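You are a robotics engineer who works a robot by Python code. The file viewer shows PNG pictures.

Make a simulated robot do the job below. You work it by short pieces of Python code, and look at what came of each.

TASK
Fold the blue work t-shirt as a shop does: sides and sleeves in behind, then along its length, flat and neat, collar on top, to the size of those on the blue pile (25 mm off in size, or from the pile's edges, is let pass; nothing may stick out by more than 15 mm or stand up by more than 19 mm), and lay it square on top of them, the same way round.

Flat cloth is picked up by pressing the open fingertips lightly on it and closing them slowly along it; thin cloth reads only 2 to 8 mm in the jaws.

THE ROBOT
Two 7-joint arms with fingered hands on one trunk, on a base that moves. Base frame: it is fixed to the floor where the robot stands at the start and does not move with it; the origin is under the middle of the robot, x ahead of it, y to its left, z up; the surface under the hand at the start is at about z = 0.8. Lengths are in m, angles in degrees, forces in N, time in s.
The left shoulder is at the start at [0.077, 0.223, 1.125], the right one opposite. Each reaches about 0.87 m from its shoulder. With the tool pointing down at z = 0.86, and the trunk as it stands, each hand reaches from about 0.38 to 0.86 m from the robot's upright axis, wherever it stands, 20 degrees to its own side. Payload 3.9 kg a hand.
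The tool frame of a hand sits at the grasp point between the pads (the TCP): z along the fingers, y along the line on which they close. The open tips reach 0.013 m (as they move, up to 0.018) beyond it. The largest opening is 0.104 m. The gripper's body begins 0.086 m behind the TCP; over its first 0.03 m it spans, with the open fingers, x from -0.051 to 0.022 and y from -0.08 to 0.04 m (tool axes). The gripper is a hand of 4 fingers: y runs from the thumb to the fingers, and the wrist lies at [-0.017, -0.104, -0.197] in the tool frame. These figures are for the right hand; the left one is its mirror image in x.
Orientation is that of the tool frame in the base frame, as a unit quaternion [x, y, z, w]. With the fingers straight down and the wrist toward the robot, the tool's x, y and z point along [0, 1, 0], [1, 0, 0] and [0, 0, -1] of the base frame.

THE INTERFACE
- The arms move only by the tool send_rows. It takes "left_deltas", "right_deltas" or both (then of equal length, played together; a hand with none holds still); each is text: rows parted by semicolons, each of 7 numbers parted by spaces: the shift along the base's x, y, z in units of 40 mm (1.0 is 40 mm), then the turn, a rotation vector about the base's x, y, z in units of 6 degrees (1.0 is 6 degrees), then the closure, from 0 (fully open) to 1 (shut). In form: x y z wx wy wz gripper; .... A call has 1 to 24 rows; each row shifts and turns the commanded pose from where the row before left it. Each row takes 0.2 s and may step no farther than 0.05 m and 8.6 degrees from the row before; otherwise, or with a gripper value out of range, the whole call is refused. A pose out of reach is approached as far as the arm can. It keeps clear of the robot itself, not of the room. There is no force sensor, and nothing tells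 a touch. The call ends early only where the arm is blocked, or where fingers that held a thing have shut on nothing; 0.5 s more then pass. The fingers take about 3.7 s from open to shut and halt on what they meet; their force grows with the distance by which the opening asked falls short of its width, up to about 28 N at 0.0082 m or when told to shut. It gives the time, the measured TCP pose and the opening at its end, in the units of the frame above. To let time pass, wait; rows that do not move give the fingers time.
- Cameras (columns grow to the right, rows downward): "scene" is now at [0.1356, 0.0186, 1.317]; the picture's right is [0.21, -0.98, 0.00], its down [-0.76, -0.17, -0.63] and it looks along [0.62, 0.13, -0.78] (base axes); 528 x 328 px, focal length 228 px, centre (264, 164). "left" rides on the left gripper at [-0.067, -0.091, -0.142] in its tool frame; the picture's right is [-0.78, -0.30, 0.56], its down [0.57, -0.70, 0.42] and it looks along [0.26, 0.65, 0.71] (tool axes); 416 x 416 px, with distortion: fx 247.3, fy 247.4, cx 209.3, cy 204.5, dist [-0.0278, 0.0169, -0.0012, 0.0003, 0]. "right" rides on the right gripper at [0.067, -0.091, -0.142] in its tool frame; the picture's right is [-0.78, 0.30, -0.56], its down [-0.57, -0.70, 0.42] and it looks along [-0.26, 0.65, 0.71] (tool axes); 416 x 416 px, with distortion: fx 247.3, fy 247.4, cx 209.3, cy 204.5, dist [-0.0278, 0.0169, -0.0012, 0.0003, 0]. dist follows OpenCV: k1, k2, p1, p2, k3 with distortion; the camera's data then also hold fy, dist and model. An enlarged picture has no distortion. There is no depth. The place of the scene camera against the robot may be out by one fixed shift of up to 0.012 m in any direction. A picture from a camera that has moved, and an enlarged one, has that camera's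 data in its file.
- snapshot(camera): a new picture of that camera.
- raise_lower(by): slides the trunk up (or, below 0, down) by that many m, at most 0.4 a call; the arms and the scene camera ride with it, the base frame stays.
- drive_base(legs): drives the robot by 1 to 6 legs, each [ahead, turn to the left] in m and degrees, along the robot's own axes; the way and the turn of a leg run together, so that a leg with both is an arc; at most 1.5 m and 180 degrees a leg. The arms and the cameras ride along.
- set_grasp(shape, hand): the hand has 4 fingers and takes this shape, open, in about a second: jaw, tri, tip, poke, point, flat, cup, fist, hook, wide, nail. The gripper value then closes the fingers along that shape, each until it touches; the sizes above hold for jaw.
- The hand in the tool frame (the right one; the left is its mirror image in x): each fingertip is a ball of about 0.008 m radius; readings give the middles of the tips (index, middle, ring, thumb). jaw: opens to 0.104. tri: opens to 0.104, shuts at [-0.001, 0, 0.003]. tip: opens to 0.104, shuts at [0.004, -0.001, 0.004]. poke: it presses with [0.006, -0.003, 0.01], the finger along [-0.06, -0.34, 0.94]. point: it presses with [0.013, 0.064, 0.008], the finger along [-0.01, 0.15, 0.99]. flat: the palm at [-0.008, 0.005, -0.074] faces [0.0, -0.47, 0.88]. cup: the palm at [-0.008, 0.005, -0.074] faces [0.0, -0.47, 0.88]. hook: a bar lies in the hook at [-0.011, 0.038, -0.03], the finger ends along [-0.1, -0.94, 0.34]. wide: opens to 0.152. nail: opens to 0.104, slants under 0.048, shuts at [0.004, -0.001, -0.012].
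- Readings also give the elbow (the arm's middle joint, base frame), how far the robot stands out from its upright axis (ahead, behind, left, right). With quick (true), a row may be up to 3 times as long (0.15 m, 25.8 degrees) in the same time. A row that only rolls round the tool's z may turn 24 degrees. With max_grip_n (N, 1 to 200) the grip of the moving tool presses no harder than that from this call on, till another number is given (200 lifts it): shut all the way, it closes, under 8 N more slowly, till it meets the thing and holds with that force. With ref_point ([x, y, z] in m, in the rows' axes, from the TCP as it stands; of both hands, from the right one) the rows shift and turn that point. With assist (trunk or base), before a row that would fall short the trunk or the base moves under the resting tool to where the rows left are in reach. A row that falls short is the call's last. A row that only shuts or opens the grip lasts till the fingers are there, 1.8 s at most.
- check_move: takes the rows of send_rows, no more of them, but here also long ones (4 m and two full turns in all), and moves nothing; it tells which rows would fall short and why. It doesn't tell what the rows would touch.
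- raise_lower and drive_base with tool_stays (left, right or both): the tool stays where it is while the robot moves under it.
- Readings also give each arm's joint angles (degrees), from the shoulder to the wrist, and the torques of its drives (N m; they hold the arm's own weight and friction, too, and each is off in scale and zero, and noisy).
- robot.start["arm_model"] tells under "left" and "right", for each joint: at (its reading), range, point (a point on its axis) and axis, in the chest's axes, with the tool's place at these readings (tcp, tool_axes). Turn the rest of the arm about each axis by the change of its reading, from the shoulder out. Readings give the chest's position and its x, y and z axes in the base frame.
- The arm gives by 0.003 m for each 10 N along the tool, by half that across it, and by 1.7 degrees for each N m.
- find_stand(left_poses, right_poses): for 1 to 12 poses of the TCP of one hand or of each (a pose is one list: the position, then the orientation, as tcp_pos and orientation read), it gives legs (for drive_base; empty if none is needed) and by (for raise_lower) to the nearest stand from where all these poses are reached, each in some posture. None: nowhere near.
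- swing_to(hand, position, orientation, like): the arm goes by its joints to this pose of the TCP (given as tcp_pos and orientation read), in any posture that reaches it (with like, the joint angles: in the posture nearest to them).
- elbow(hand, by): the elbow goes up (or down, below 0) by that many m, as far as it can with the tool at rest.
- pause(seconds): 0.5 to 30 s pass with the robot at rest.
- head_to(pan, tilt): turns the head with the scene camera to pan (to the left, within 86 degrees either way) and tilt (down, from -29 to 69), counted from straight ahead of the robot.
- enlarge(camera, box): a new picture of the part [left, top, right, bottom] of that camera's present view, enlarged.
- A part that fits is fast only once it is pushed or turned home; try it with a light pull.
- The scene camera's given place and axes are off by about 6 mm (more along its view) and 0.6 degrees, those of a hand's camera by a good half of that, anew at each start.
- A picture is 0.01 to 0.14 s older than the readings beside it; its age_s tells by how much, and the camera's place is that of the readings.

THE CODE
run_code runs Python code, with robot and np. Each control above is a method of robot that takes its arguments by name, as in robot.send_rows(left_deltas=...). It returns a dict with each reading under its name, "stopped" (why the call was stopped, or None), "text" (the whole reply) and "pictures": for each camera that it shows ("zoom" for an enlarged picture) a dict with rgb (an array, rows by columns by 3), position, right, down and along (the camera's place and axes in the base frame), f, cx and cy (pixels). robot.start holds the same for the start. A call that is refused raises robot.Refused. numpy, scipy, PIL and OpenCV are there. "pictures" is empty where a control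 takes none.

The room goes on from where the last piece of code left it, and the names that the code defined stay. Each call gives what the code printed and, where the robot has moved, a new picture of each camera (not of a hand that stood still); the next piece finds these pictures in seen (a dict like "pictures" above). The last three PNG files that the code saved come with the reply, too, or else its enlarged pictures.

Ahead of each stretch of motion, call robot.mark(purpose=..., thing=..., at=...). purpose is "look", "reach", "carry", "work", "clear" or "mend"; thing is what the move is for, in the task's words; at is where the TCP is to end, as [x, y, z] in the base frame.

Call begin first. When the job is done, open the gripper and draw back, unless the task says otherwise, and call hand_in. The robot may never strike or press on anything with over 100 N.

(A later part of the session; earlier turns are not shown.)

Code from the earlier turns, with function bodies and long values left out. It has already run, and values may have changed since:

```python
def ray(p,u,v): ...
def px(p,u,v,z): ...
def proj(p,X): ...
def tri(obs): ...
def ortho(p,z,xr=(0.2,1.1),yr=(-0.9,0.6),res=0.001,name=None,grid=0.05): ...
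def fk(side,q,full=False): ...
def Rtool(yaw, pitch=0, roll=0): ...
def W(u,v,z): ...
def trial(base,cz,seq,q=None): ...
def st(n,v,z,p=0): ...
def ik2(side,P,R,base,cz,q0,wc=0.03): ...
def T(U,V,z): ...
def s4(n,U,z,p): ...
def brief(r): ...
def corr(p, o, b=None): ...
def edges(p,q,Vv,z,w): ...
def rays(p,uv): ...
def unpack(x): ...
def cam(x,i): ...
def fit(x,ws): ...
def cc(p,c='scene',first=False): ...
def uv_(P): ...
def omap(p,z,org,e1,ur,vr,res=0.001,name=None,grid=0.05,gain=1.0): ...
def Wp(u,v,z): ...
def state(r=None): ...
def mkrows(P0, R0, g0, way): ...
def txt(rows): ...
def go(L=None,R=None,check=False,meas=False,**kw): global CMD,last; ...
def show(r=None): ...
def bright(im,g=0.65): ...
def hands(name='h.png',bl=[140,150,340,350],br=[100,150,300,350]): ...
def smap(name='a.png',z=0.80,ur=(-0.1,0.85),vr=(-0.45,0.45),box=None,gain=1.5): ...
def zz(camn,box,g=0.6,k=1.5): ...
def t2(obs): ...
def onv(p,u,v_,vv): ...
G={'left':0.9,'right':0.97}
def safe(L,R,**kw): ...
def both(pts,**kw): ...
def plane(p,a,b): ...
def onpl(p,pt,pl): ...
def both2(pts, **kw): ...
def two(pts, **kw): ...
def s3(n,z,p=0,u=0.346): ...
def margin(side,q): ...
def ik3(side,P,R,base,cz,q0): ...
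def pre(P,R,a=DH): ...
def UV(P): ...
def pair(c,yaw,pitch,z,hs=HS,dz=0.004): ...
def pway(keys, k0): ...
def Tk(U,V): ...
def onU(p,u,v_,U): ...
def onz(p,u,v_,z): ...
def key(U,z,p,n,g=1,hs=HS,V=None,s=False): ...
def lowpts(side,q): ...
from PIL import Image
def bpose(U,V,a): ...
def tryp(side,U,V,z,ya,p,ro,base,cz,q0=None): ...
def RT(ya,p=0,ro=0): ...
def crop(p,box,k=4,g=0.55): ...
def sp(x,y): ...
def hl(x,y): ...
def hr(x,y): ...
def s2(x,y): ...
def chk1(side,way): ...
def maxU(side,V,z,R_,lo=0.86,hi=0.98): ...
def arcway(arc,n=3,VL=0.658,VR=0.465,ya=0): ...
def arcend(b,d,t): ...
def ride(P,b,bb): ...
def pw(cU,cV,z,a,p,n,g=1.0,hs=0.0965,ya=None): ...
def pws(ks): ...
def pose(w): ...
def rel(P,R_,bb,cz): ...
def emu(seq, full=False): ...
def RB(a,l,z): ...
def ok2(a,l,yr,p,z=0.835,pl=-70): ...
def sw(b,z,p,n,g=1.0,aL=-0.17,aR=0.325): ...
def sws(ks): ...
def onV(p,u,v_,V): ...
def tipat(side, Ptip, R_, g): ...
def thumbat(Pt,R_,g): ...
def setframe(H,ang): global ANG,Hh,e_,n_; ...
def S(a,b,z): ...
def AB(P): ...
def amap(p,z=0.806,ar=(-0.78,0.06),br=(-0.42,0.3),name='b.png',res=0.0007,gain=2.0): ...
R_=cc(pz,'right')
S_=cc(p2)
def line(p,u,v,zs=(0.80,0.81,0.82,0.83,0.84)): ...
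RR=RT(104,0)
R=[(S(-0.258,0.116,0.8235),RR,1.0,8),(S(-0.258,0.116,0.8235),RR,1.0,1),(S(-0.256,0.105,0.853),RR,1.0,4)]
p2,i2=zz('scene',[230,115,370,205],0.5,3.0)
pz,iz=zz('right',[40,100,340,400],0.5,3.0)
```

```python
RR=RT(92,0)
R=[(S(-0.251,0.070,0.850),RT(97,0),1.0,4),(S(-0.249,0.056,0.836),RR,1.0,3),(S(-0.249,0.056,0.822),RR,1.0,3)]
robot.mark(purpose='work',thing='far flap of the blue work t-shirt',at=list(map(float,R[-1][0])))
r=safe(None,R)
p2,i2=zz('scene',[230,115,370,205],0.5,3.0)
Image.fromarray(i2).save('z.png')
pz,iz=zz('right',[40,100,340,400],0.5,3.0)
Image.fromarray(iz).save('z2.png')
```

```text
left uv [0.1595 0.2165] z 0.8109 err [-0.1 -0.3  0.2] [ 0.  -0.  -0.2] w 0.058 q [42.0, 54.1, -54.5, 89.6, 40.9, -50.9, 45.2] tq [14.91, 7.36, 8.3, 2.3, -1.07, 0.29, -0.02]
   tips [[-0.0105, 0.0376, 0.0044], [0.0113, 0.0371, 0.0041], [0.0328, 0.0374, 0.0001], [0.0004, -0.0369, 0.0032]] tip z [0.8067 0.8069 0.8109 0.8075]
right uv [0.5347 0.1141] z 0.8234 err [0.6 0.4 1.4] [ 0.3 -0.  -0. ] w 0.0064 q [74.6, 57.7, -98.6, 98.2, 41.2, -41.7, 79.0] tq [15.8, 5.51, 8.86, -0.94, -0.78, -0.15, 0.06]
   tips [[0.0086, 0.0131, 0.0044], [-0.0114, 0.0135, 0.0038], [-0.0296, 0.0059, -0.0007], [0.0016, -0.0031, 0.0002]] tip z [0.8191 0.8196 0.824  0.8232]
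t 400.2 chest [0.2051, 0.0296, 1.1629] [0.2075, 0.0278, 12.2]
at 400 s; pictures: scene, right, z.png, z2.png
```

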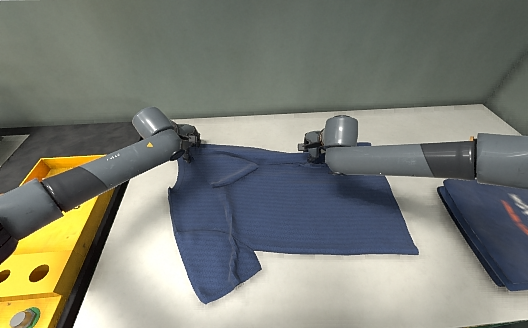

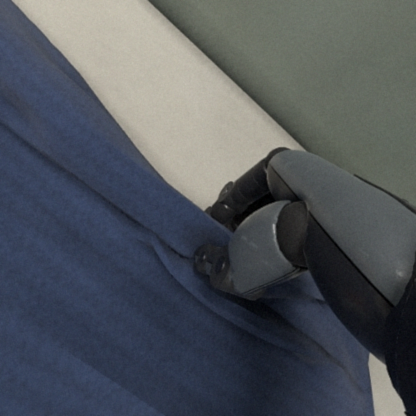

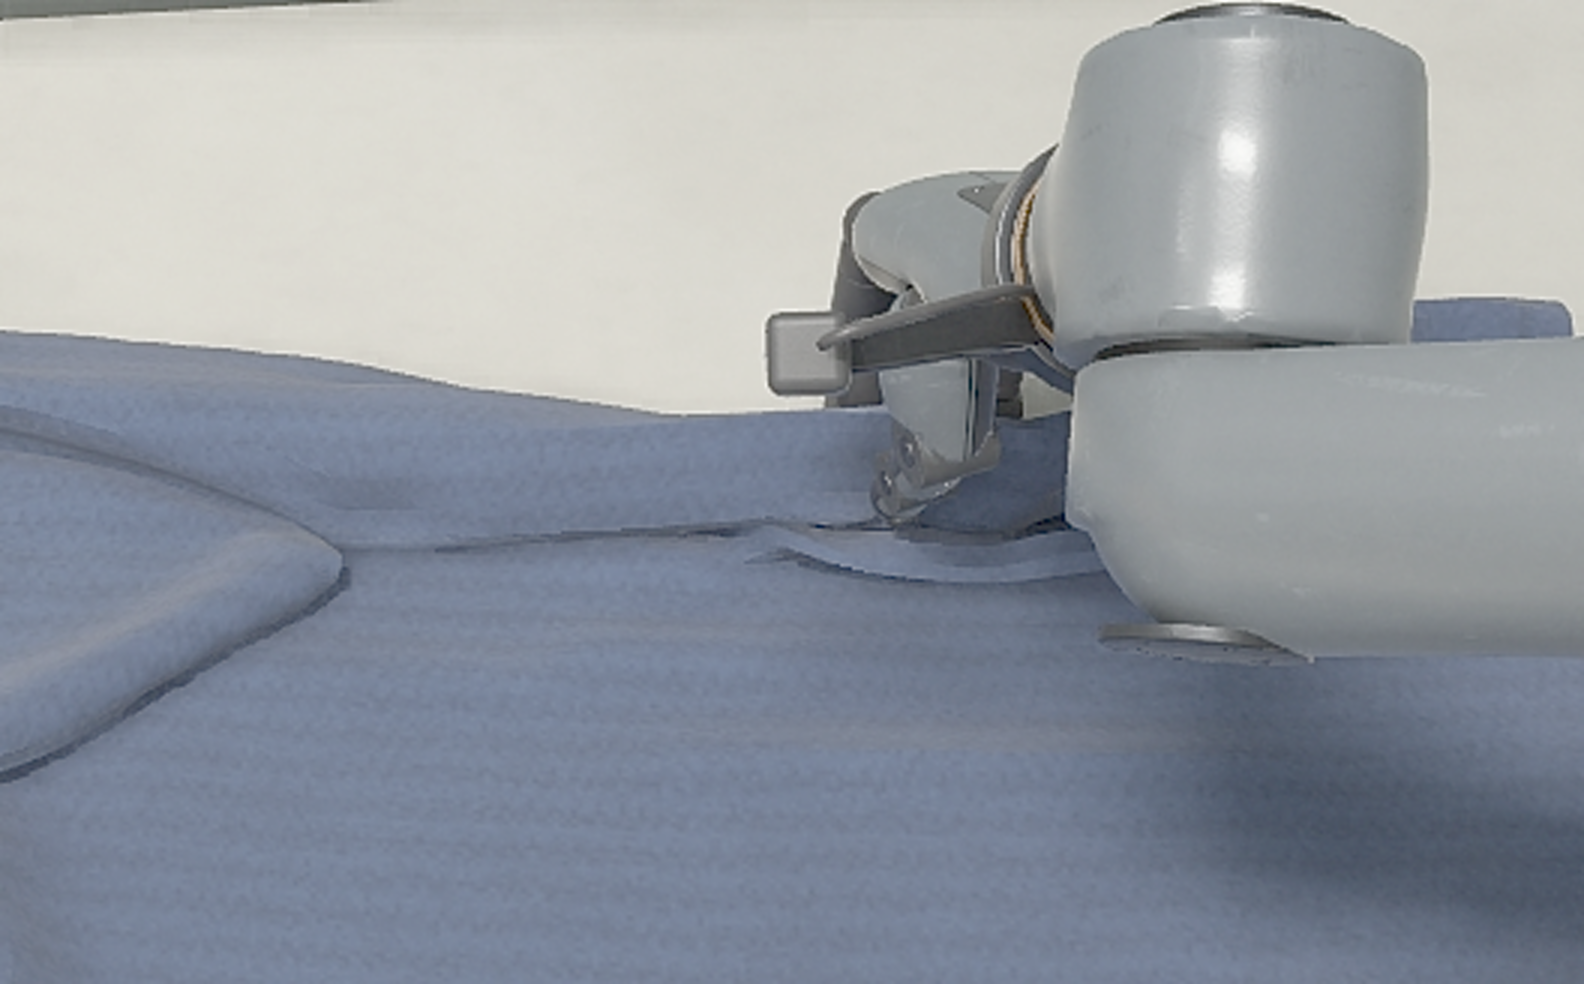

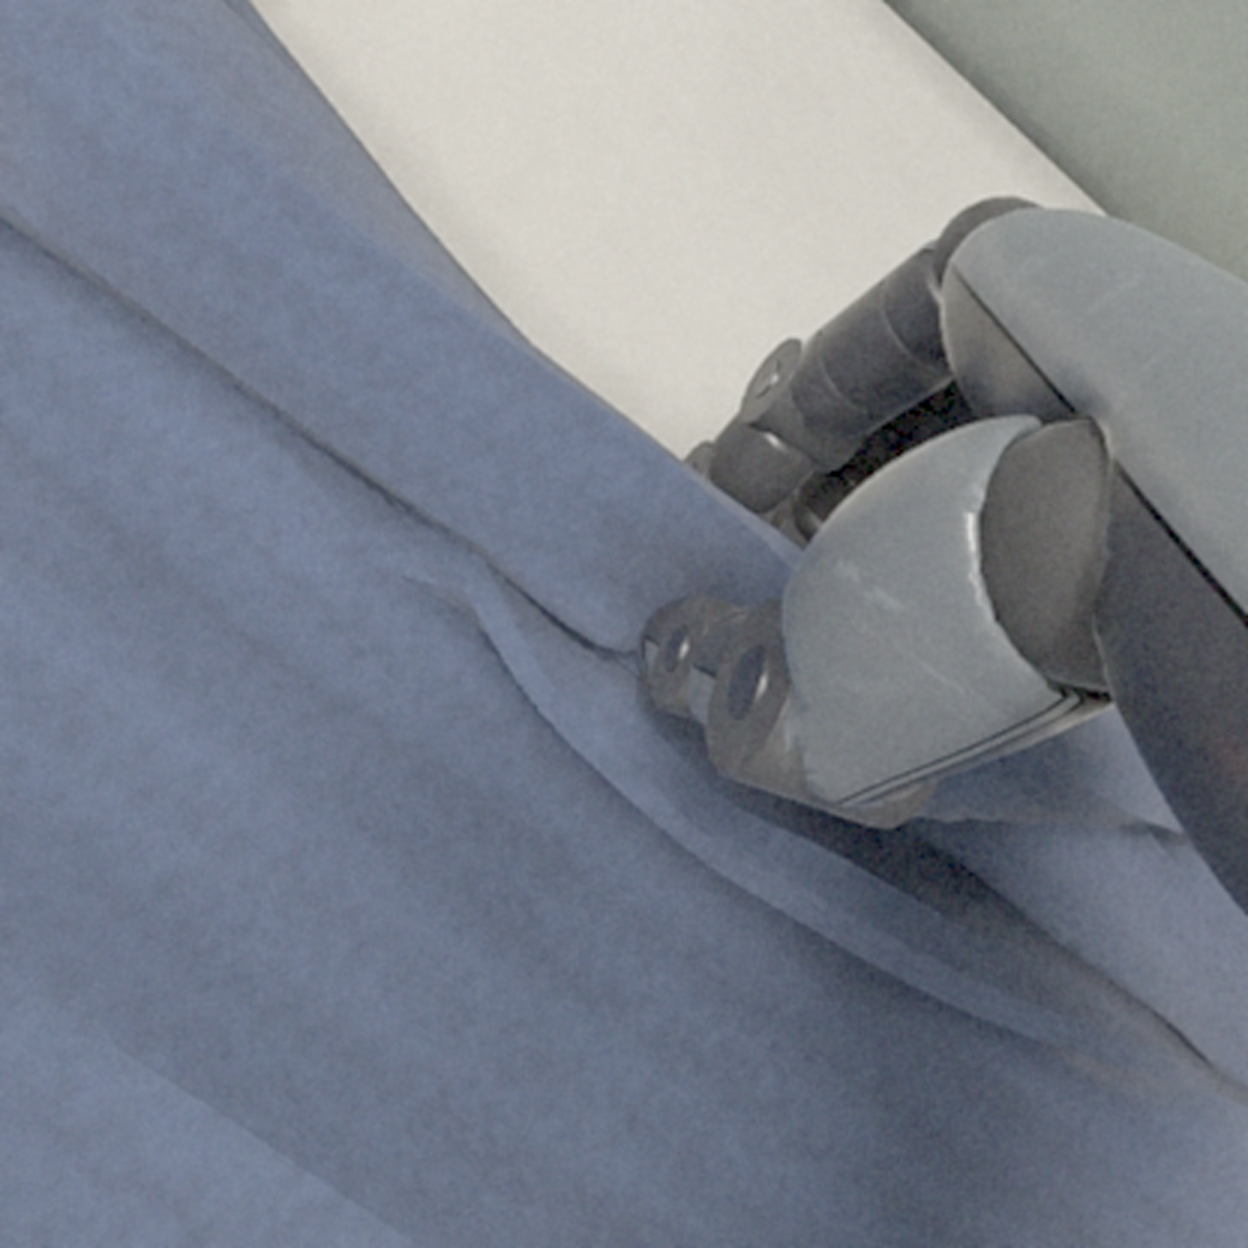

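```python
RR=RT(97,0)
R=[(S(-0.252,0.075,0.855),RT(95,0),1.0,4),(S(-0.256,0.115,0.878),RR,1.0,4)]
robot.mark(purpose='mend',thing='far flap of the blue work t-shirt',at=list(map(float,R[-1][0])))
r=safe(None,R)
p2,i2=zz('scene',[230,115,370,205],0.5,3.0)
Image.fromarray(i2).save('z.png')
pz,iz=zz('right',[40,100,340,400],0.5,3.0)
Image.fromarray(iz).save('z2.png')
```

```text
left uv [0.1595 0.2168] z 0.8109 err [ 0.1 -0.2  0.2] [0. 0. 0.] w 0.0568 q [41.9, 54.0, -54.5, 89.5, 40.8, -50.8, 45.3] tq [15.01, 7.02, 8.32, 2.71, -1.01, 0.4, 0.04]
   tips [[-0.0102, 0.0359, 0.0033], [0.0107, 0.0368, 0.0043], [0.0328, 0.0374, 0.0001], [0.0004, -0.0369, 0.0032]] tip z [0.8078 0.8067 0.8109 0.8075]
right uv [0.541  0.1727] z 0.8777 err [ 0.4 -0.6 -0.3] [-0.2  0.1 -0.2] w 0.0064 q [82.9, 52.8, -98.4, 86.9, 61.2, -38.5, 59.6] tq [19.93, 6.53, 10.45, -2.81, -1.01, 0.36, 0.09]
   tips [[0.0086, 0.0131, 0.0044], [-0.0114, 0.0135, 0.0038], [-0.0296, 0.0059, -0.0007], [0.0016, -0.0031, 0.0002]] tip z [0.8732 0.8739 0.8784 0.8775]
t 402.9 chest [0.2053, 0.0295, 1.164] [0.2075, 0.0278, 12.2]
at 403 s; pictures: scene, right, z.png, z2.png
```

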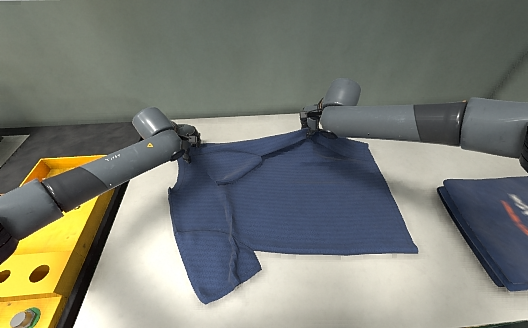

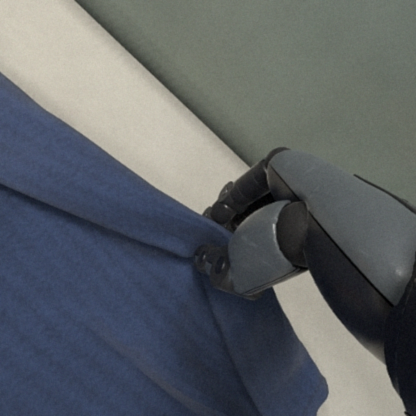

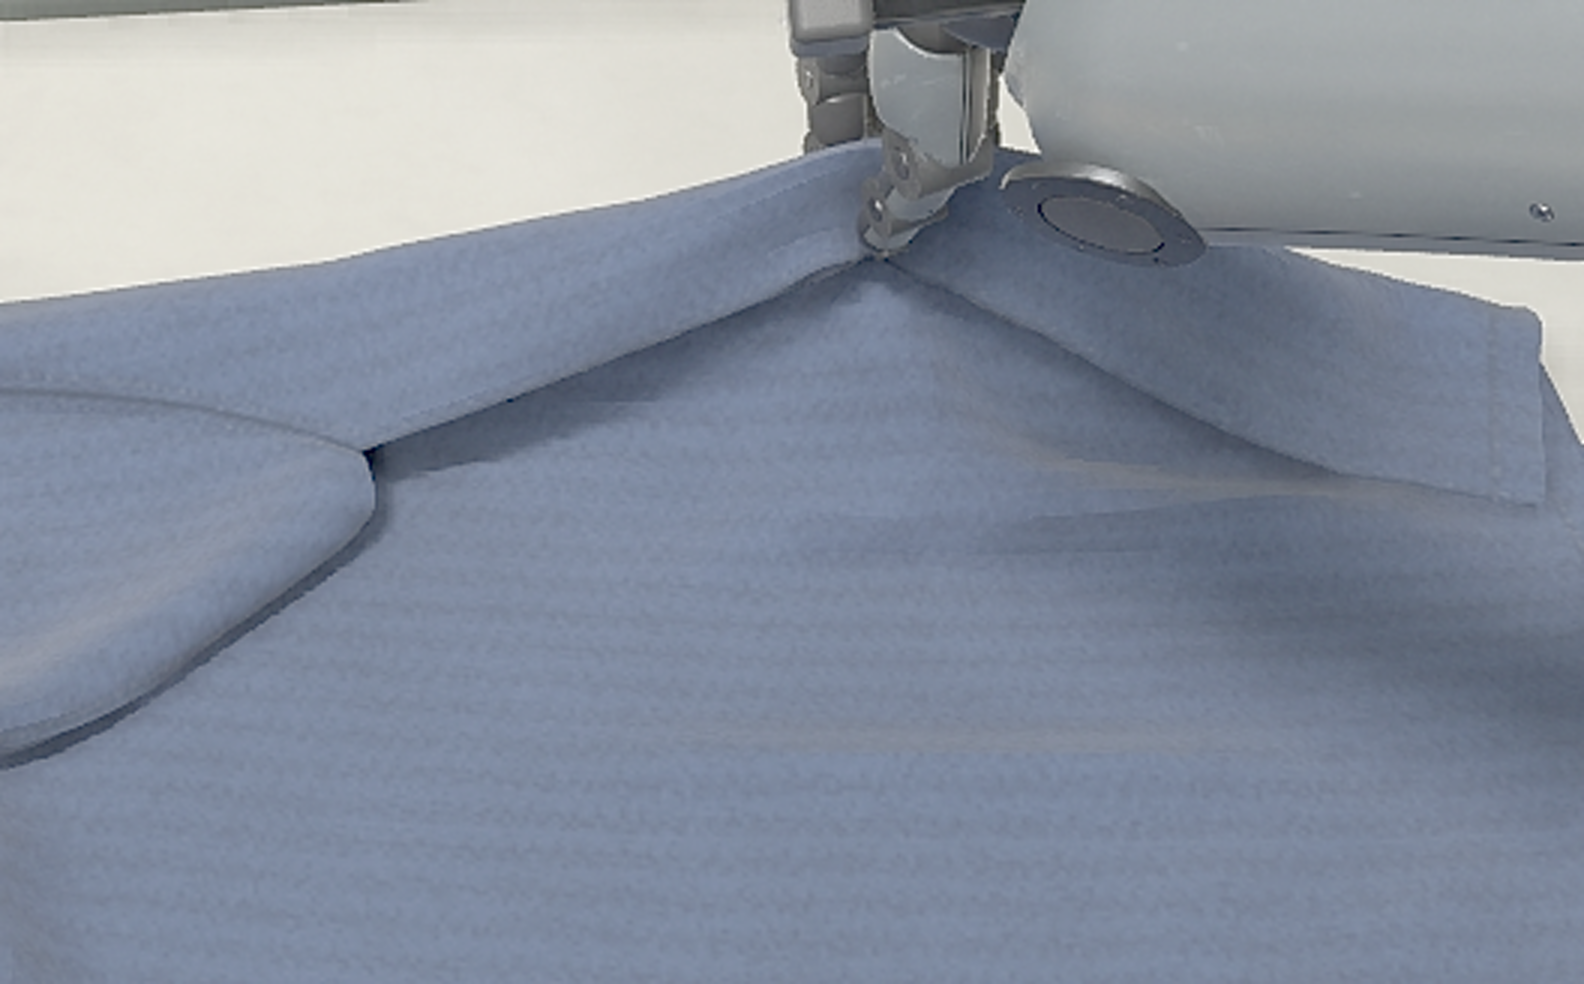

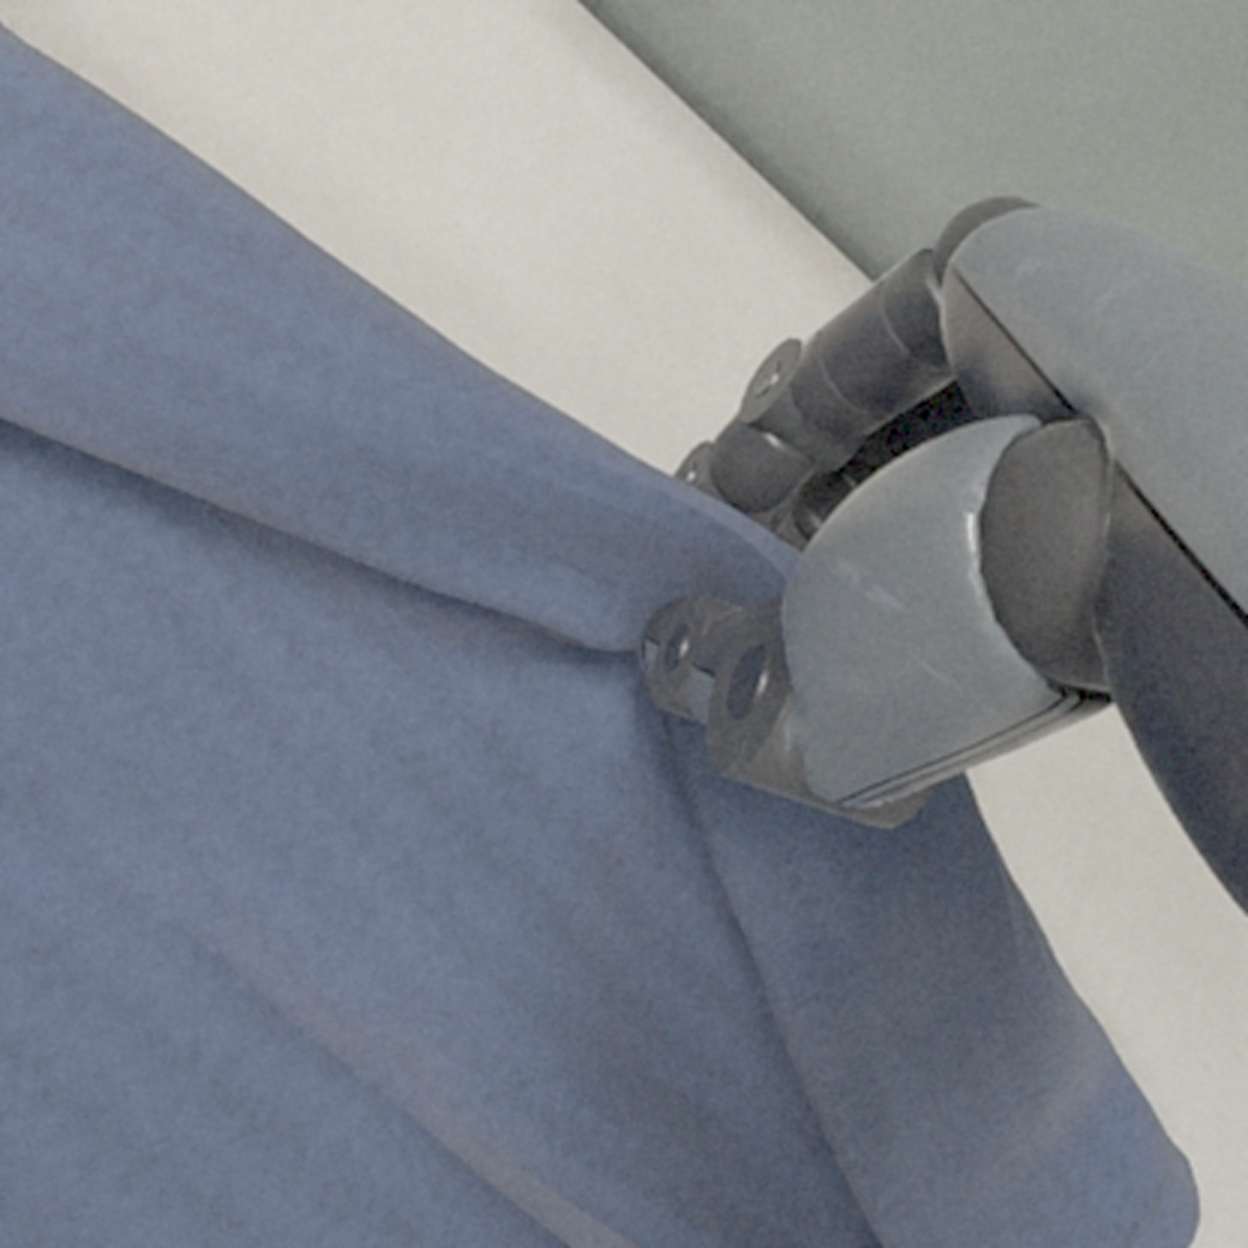

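```python
RR=RT(97,-18)
R=[(S(-0.254,0.135,0.855),RT(97,-9),1.0,3),(S(-0.252,0.135,0.829),RR,1.0,4),(S(-0.252,0.135,0.829),RR,0.62,7),(S(-0.25,0.135,0.872),RT(97,-12),0.55,4)]
robot.mark(purpose='mend',thing='far flap of the blue work t-shirt',at=list(map(float,R[1][0])))
r=safe(None,R)
p2,i2=zz('scene',[230,115,390,215],0.5,3.0)
Image.fromarray(i2).save('z.png')
pz,iz=zz('right',[40,100,340,400],0.5,3.0)
Image.fromarray(iz).save('z2.png')
ps,is_=zz('scene',[120,90,440,328],0.5,2.6);amap(ps)
```

```text
left uv [0.1594 0.2168] z 0.8104 err [ 0.1 -0.1 -0.3] [0. 0. 0.] w 0.0576 q [42.0, 54.0, -54.5, 89.5, 40.8, -50.8, 45.3] tq [14.91, 7.34, 8.2, 3.2, -0.8, 0.22, 0.04]
   tips [[-0.0102, 0.0361, 0.0039], [0.0107, 0.0368, 0.0043], [0.0328, 0.0374, 0.0001], [0.0004, -0.0369, 0.0032]] tip z [0.8067 0.8062 0.8104 0.807 ]
right uv [0.5512 0.1913] z 0.8717 err [ 0.7 -0.7 -0.3] [-0.1 -0.1 -0. ] w 0.0456 q [85.8, 41.0, -97.0, 65.8, 88.5, -47.7, 34.8] tq [22.34, 6.43, 9.29, -3.1, -1.03, 0.39, 0.13]
   tips [[0.0099, 0.0312, 0.0041], [-0.0102, 0.0307, 0.0047], [-0.0312, 0.0304, 0.0006], [-0.0005, -0.0311, 0.0031]] tip z [0.8612 0.8608 0.8649 0.8751]
t 409.2 chest [0.2052, 0.0298, 1.1636] [0.2076, 0.0278, 12.2]
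at 409 s; pictures: scene, right, z.png, z2.png, b.png
```

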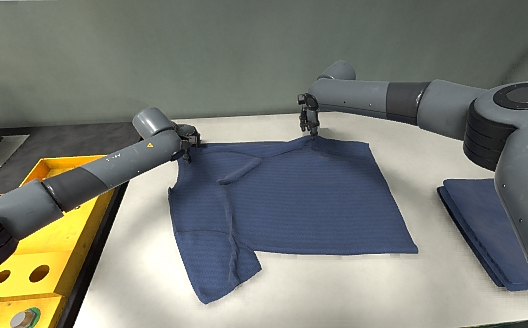

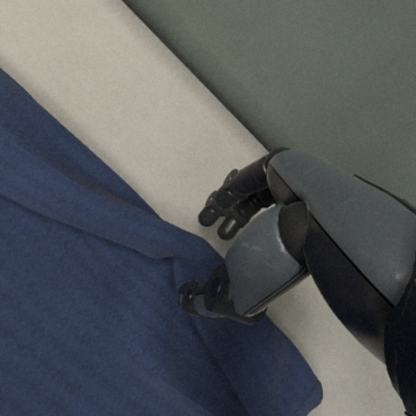

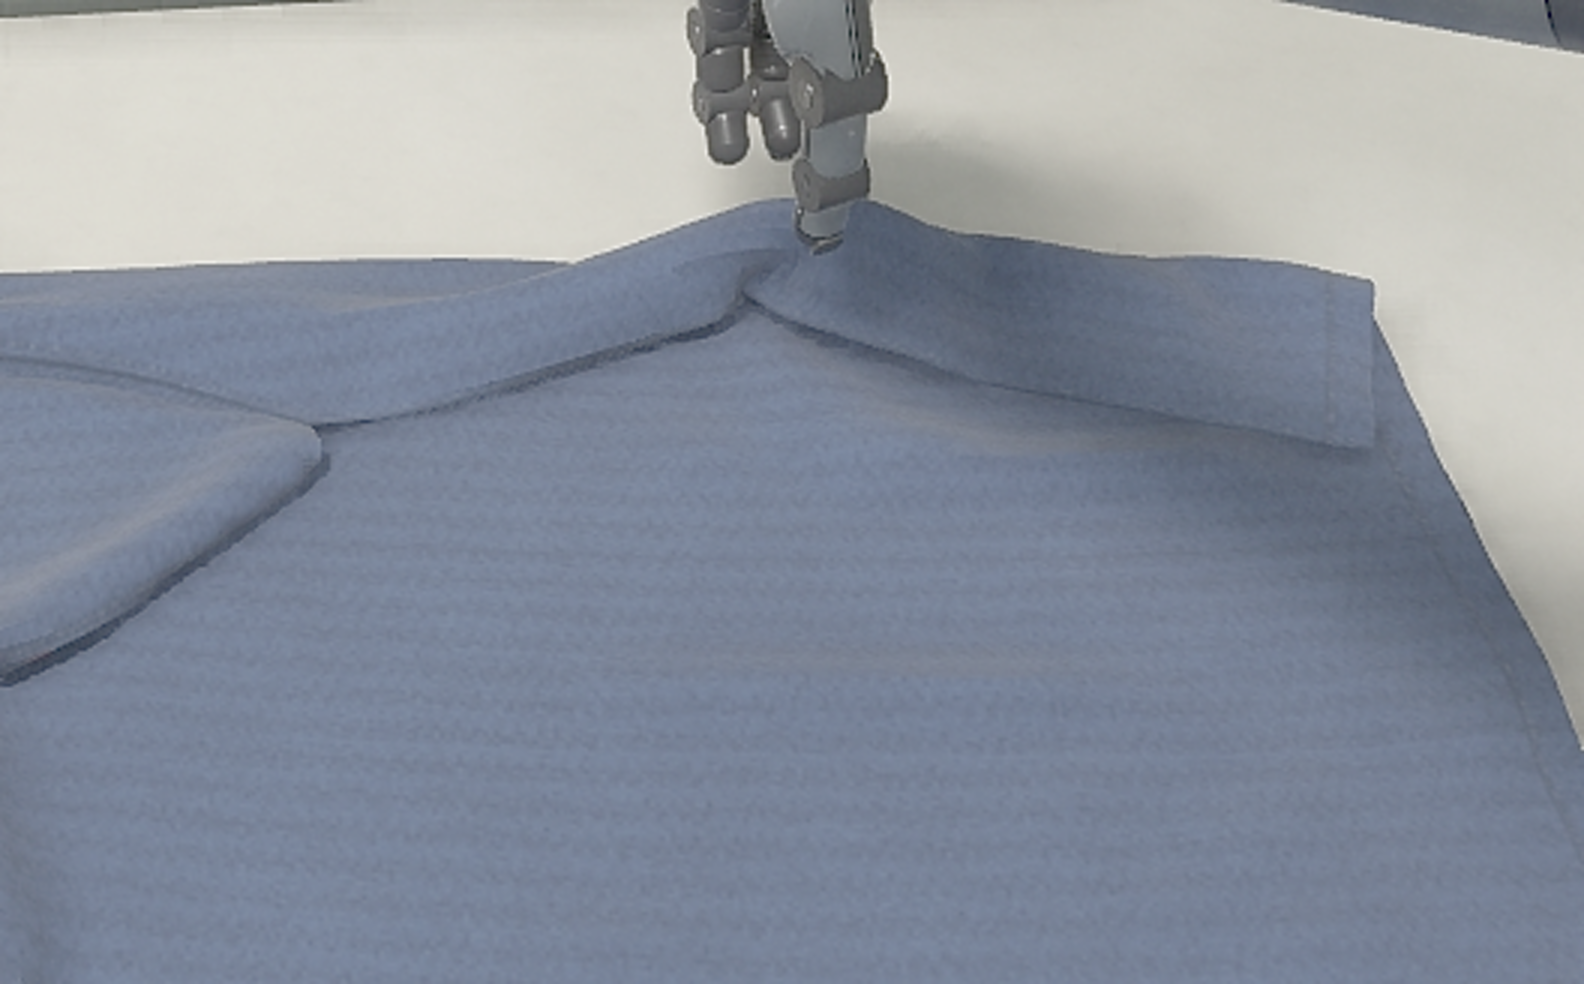

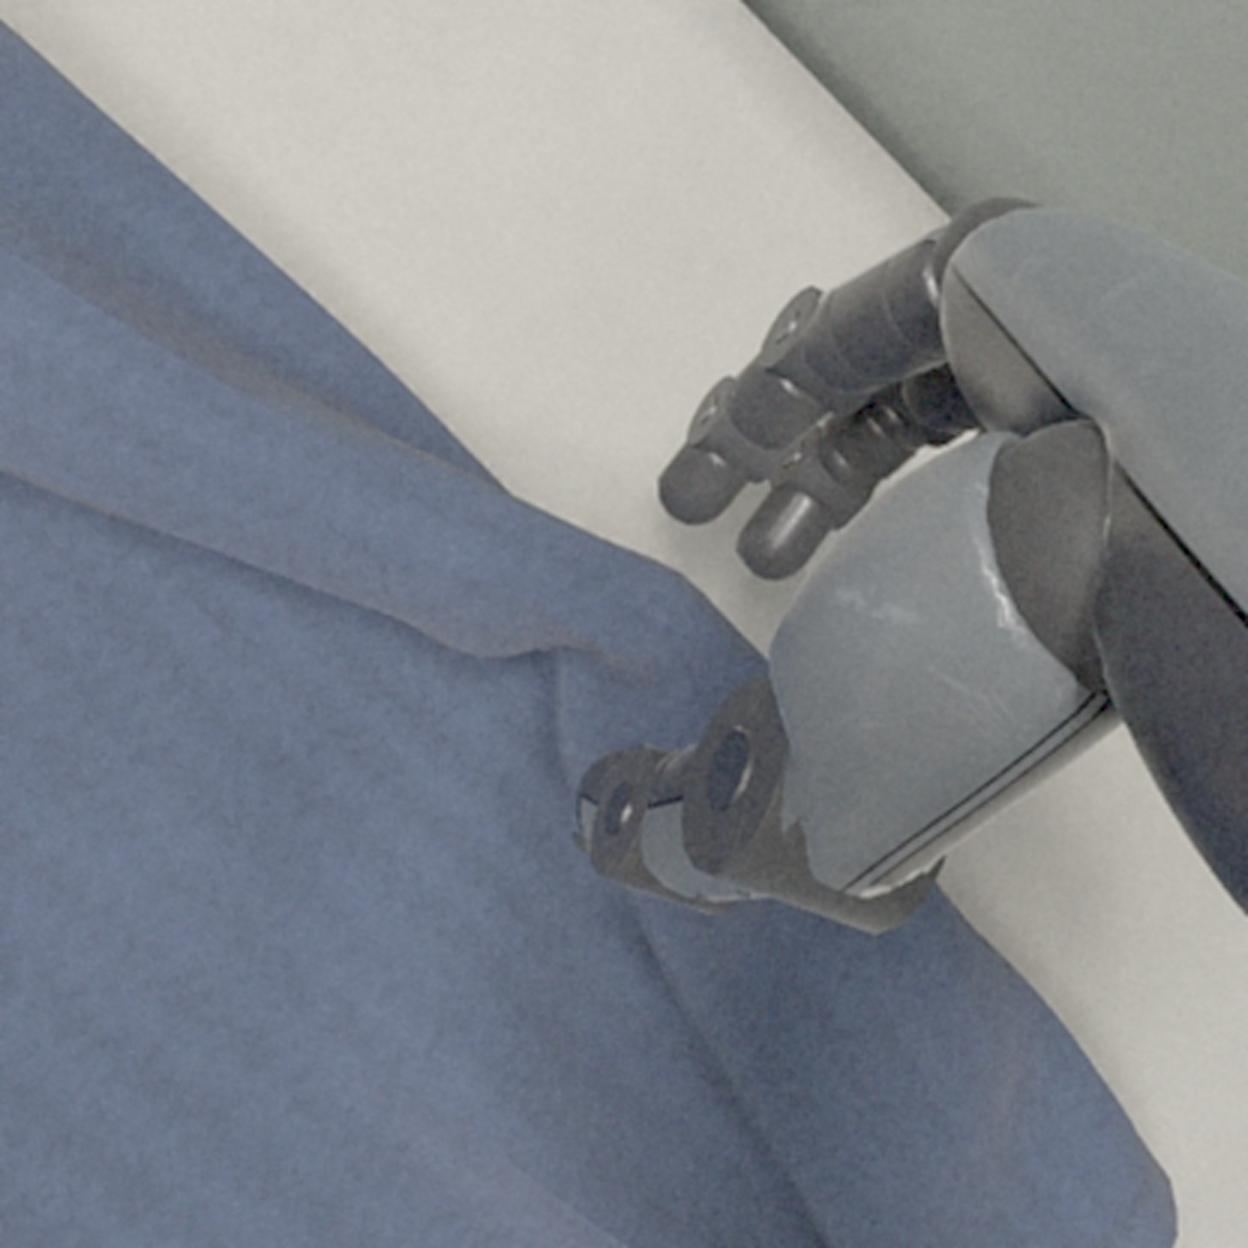

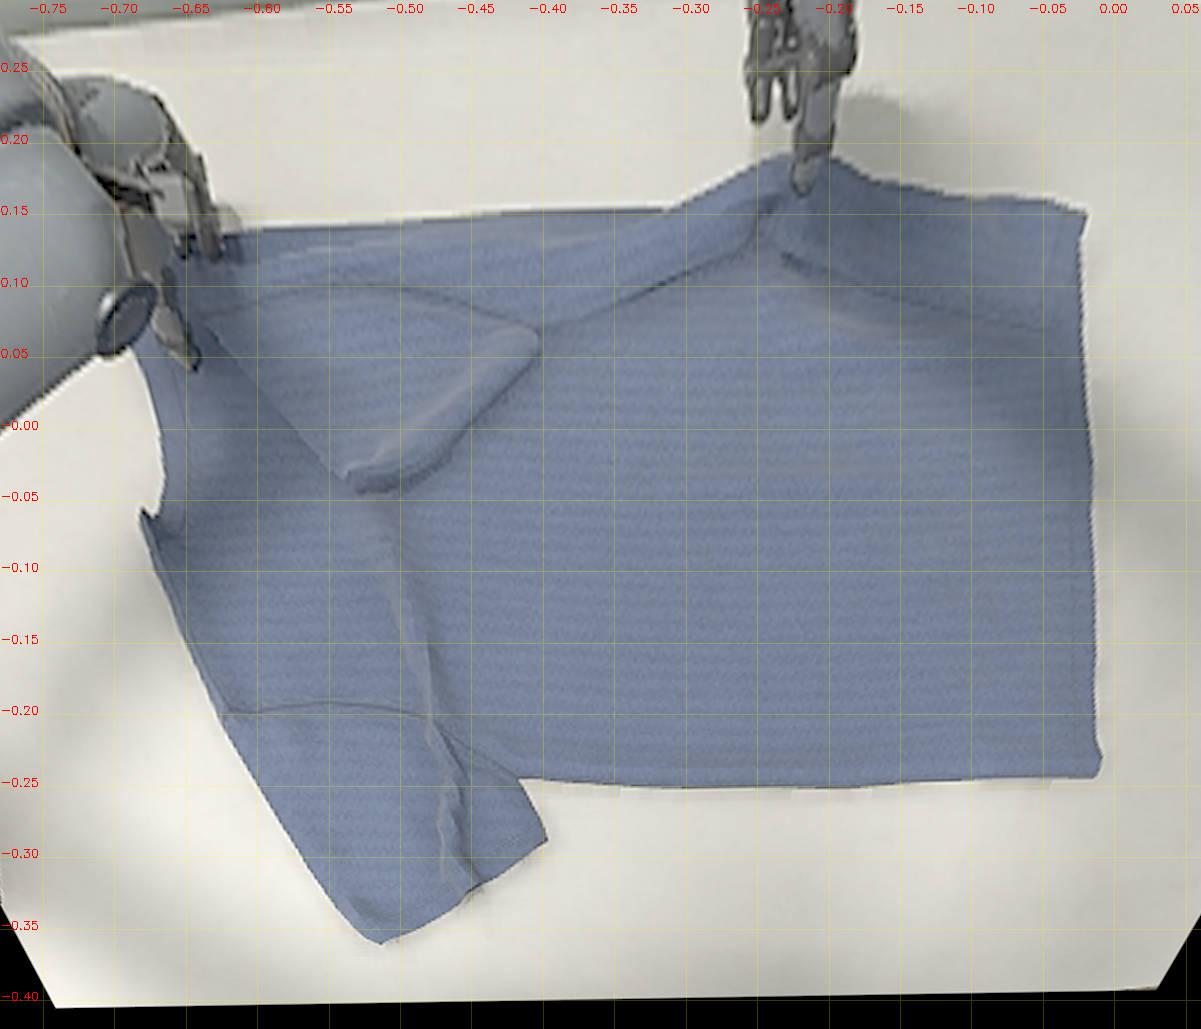

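```python
RR=RT(95,0)
R=[(S(-0.09,0.09,0.86),RR,0.85,6),(S(-0.062,0.087,0.835),RR,0.85,2),(S(-0.062,0.087,0.8165),RR,0.85,3),(S(-0.035,0.075,0.8165),RR,0.85,6)]
robot.mark(purpose='work',thing='hem corner of the far flap of the blue work t-shirt',at=list(map(float,R[-1][0])))
r=safe(None,R)
p2,i2=zz('scene',[180,115,390,235],0.5,3.0)
Image.fromarray(i2).save('z.png')
ps,is_=zz('scene',[120,90,440,328],0.5,2.6);amap(ps)
```

```text
left uv [0.1591 0.2165] z 0.8109 err [-0.3  0.1  0.2] [0. 0. 0.] w 0.0576 q [42.0, 54.0, -54.5, 89.5, 40.9, -50.8, 45.3] tq [15.07, 7.45, 8.32, 3.09, -1.0, 0.35, 0.01]
   tips [[-0.0102, 0.0373, 0.0039], [0.0107, 0.0368, 0.0043], [0.0328, 0.0374, 0.0001], [0.0004, -0.0369, 0.0032]] tip z [0.8072 0.8067 0.8109 0.8075]
right uv [0.7476 0.0897] z 0.8195 err [1.6 1.3 3. ] [ 0.2 -0.3  0. ] w 0.0132 q [73.7, 72.4, -103.2, 86.7, 71.2, -20.4, 38.6] tq [13.51, 7.42, 6.52, -3.28, -0.53, -0.37, 0.0]
   tips [[0.0082, 0.0165, 0.0047], [-0.0105, 0.0161, 0.0036], [-0.0308, 0.0163, 0.001], [0.0009, -0.0177, 0.0036]] tip z [0.8149 0.816  0.8185 0.8158]
t 413.1 chest [0.2048, 0.0299, 1.1637] [0.2076, 0.0279, 12.2]
at 414 s; pictures: scene, right, z.png, b.png
```

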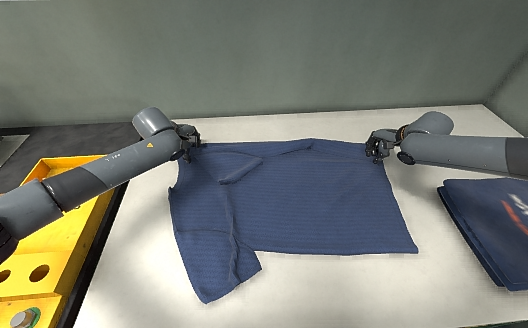

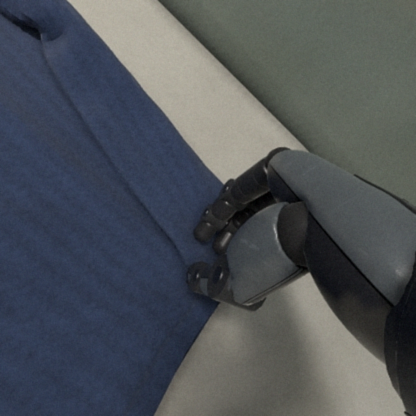

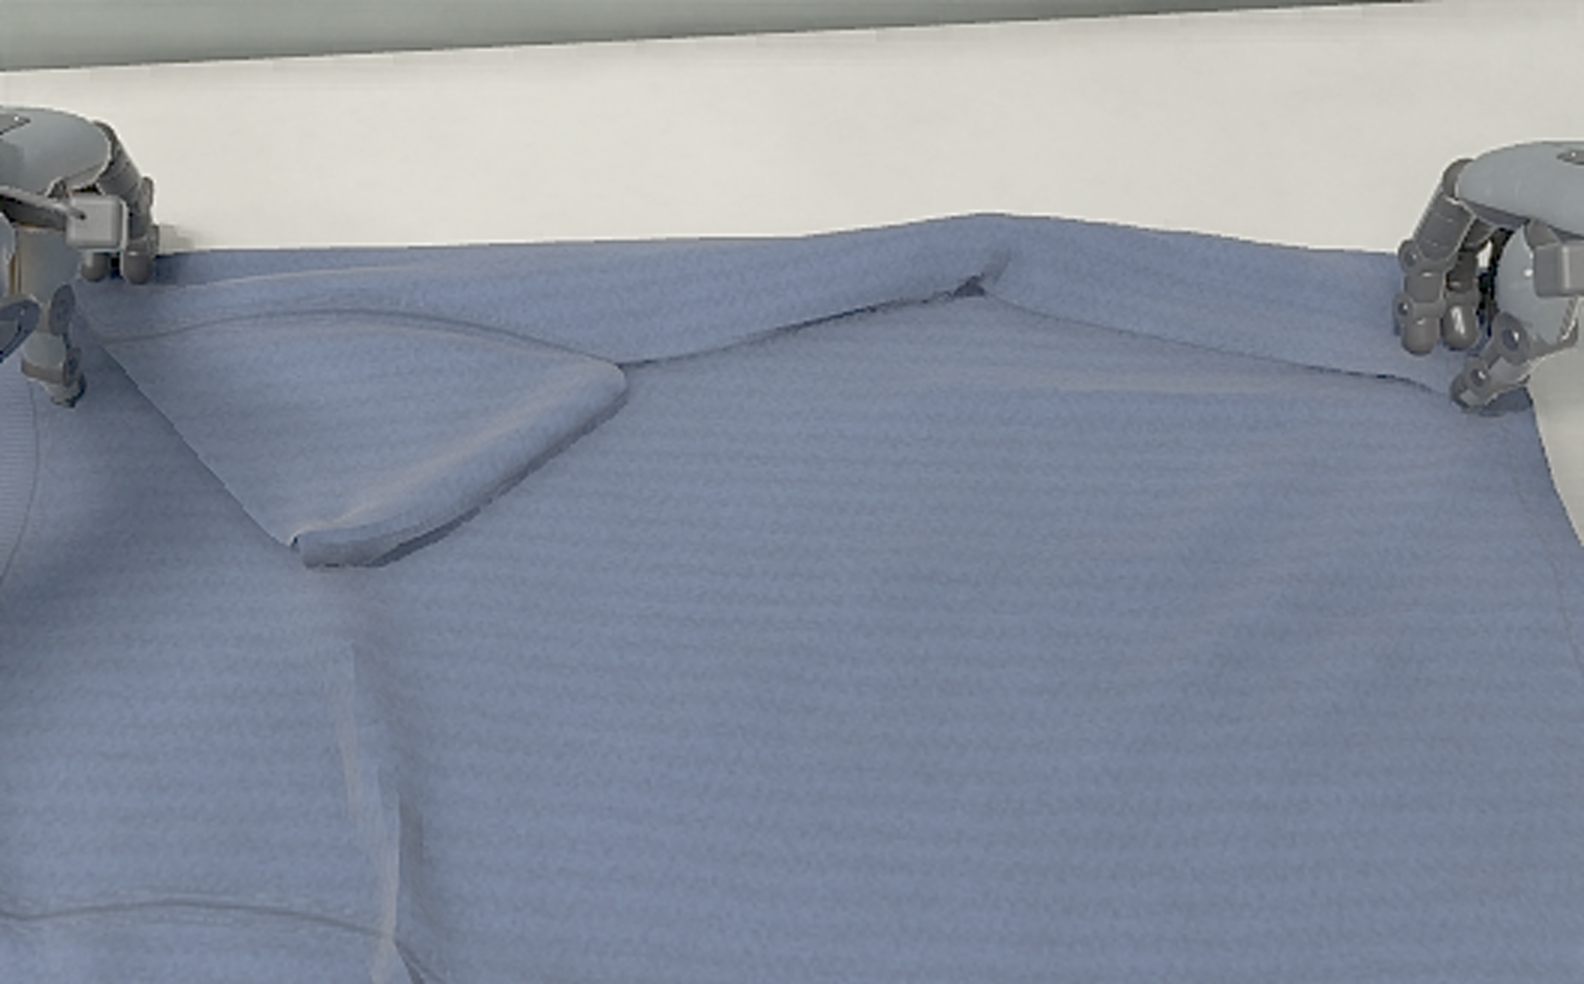

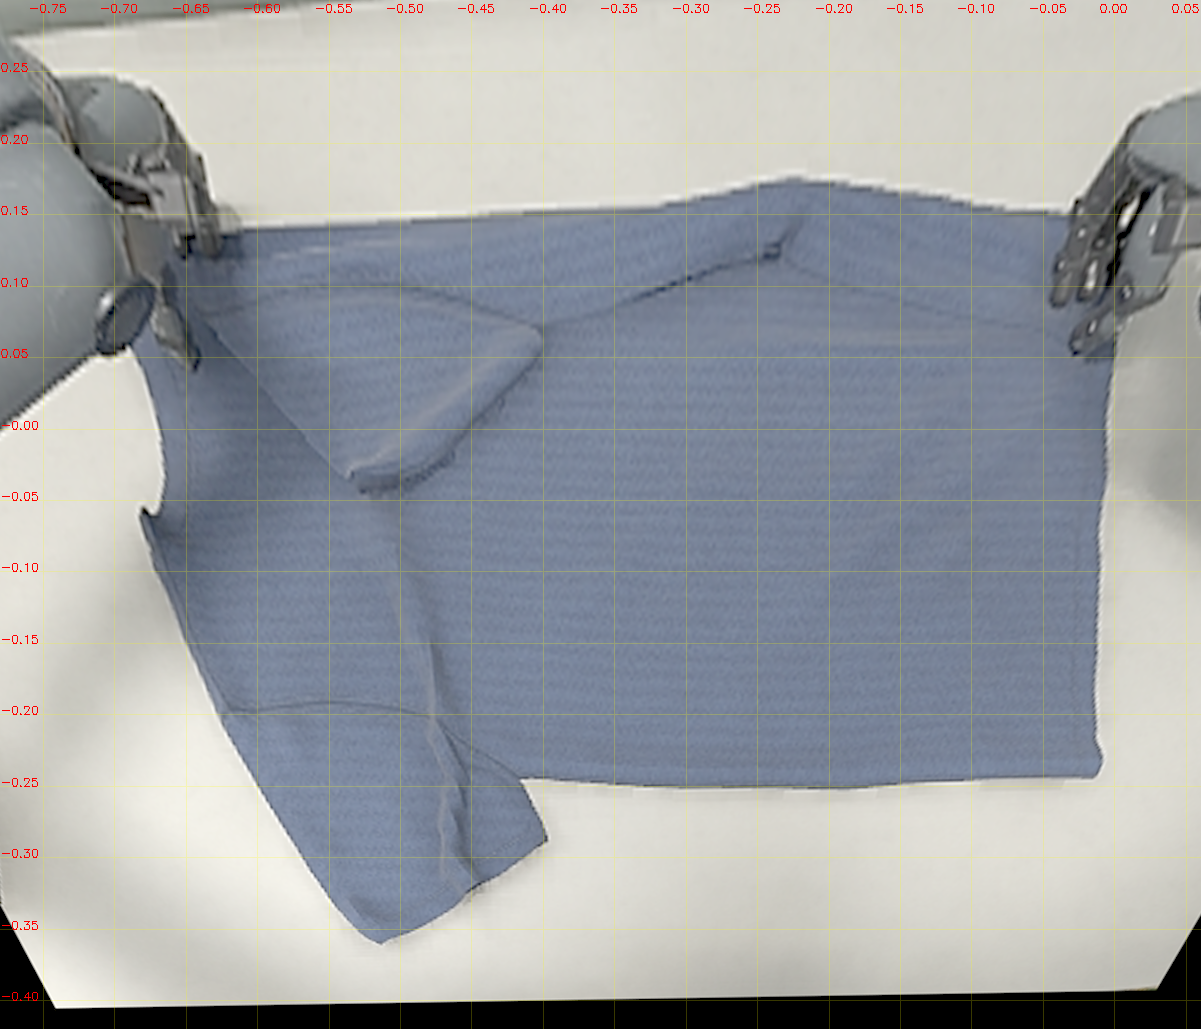

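```python
RL=RT(80,0)
L=[(S(-0.632,0.078,0.845),RL,0.55,2),(S(-0.58,0.08,0.865),RL,0.65,2),(S(-0.45,0.082,0.86),RL,0.85,4),(S(-0.43,0.082,0.835),RL,0.85,2),(S(-0.43,0.082,0.8105),RL,0.85,4),(S(-0.456,0.062,0.8105),RL,0.85,7)]
robot.mark(purpose='work',thing='armpit of the far flap of the blue work t-shirt',at=list(map(float,L[-1][0])))
r=safe(L,None)
p2,i2=zz('scene',[180,115,390,235],0.5,3.0)
Image.fromarray(i2).save('z.png')
ps,is_=zz('scene',[120,90,440,328],0.5,2.6);amap(ps)
```

```text
left uv [0.335  0.1621] z 0.8115 err [ 0.6 -1.2  1. ] [-0.2 -0.2 -0.2] w 0.0168 q [49.4, 34.9, -62.4, 88.0, 27.7, -63.4, 61.9] tq [13.59, 4.84, 7.18, 3.07, -0.78, -0.42, -0.12]
   tips [[-0.0085, 0.0161, 0.0042], [0.0112, 0.0154, 0.0041], [0.0315, 0.016, -0.0002], [0.0006, -0.0176, 0.0026]] tip z [0.8074 0.8074 0.8116 0.8089]
right uv [0.7486 0.0884] z 0.8186 err [ 0.8 -0.1  2.1] [ 0.  -0.2  0. ] w 0.0124 q [73.7, 72.4, -103.3, 86.7, 71.2, -20.5, 38.6] tq [14.38, 6.81, 7.59, -2.91, -0.66, -0.09, 0.03]
   tips [[0.0082, 0.0117, 0.0028], [-0.0116, 0.0132, 0.0025], [-0.0294, 0.009, -0.0004], [0.0001, -0.0138, 0.0026]] tip z [0.8158 0.8161 0.819  0.816 ]
t 418.3 chest [0.2048, 0.0295, 1.1638] [0.2076, 0.0279, 12.2]
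at 418 s; pictures: scene, right, left, z.png, b.png
```

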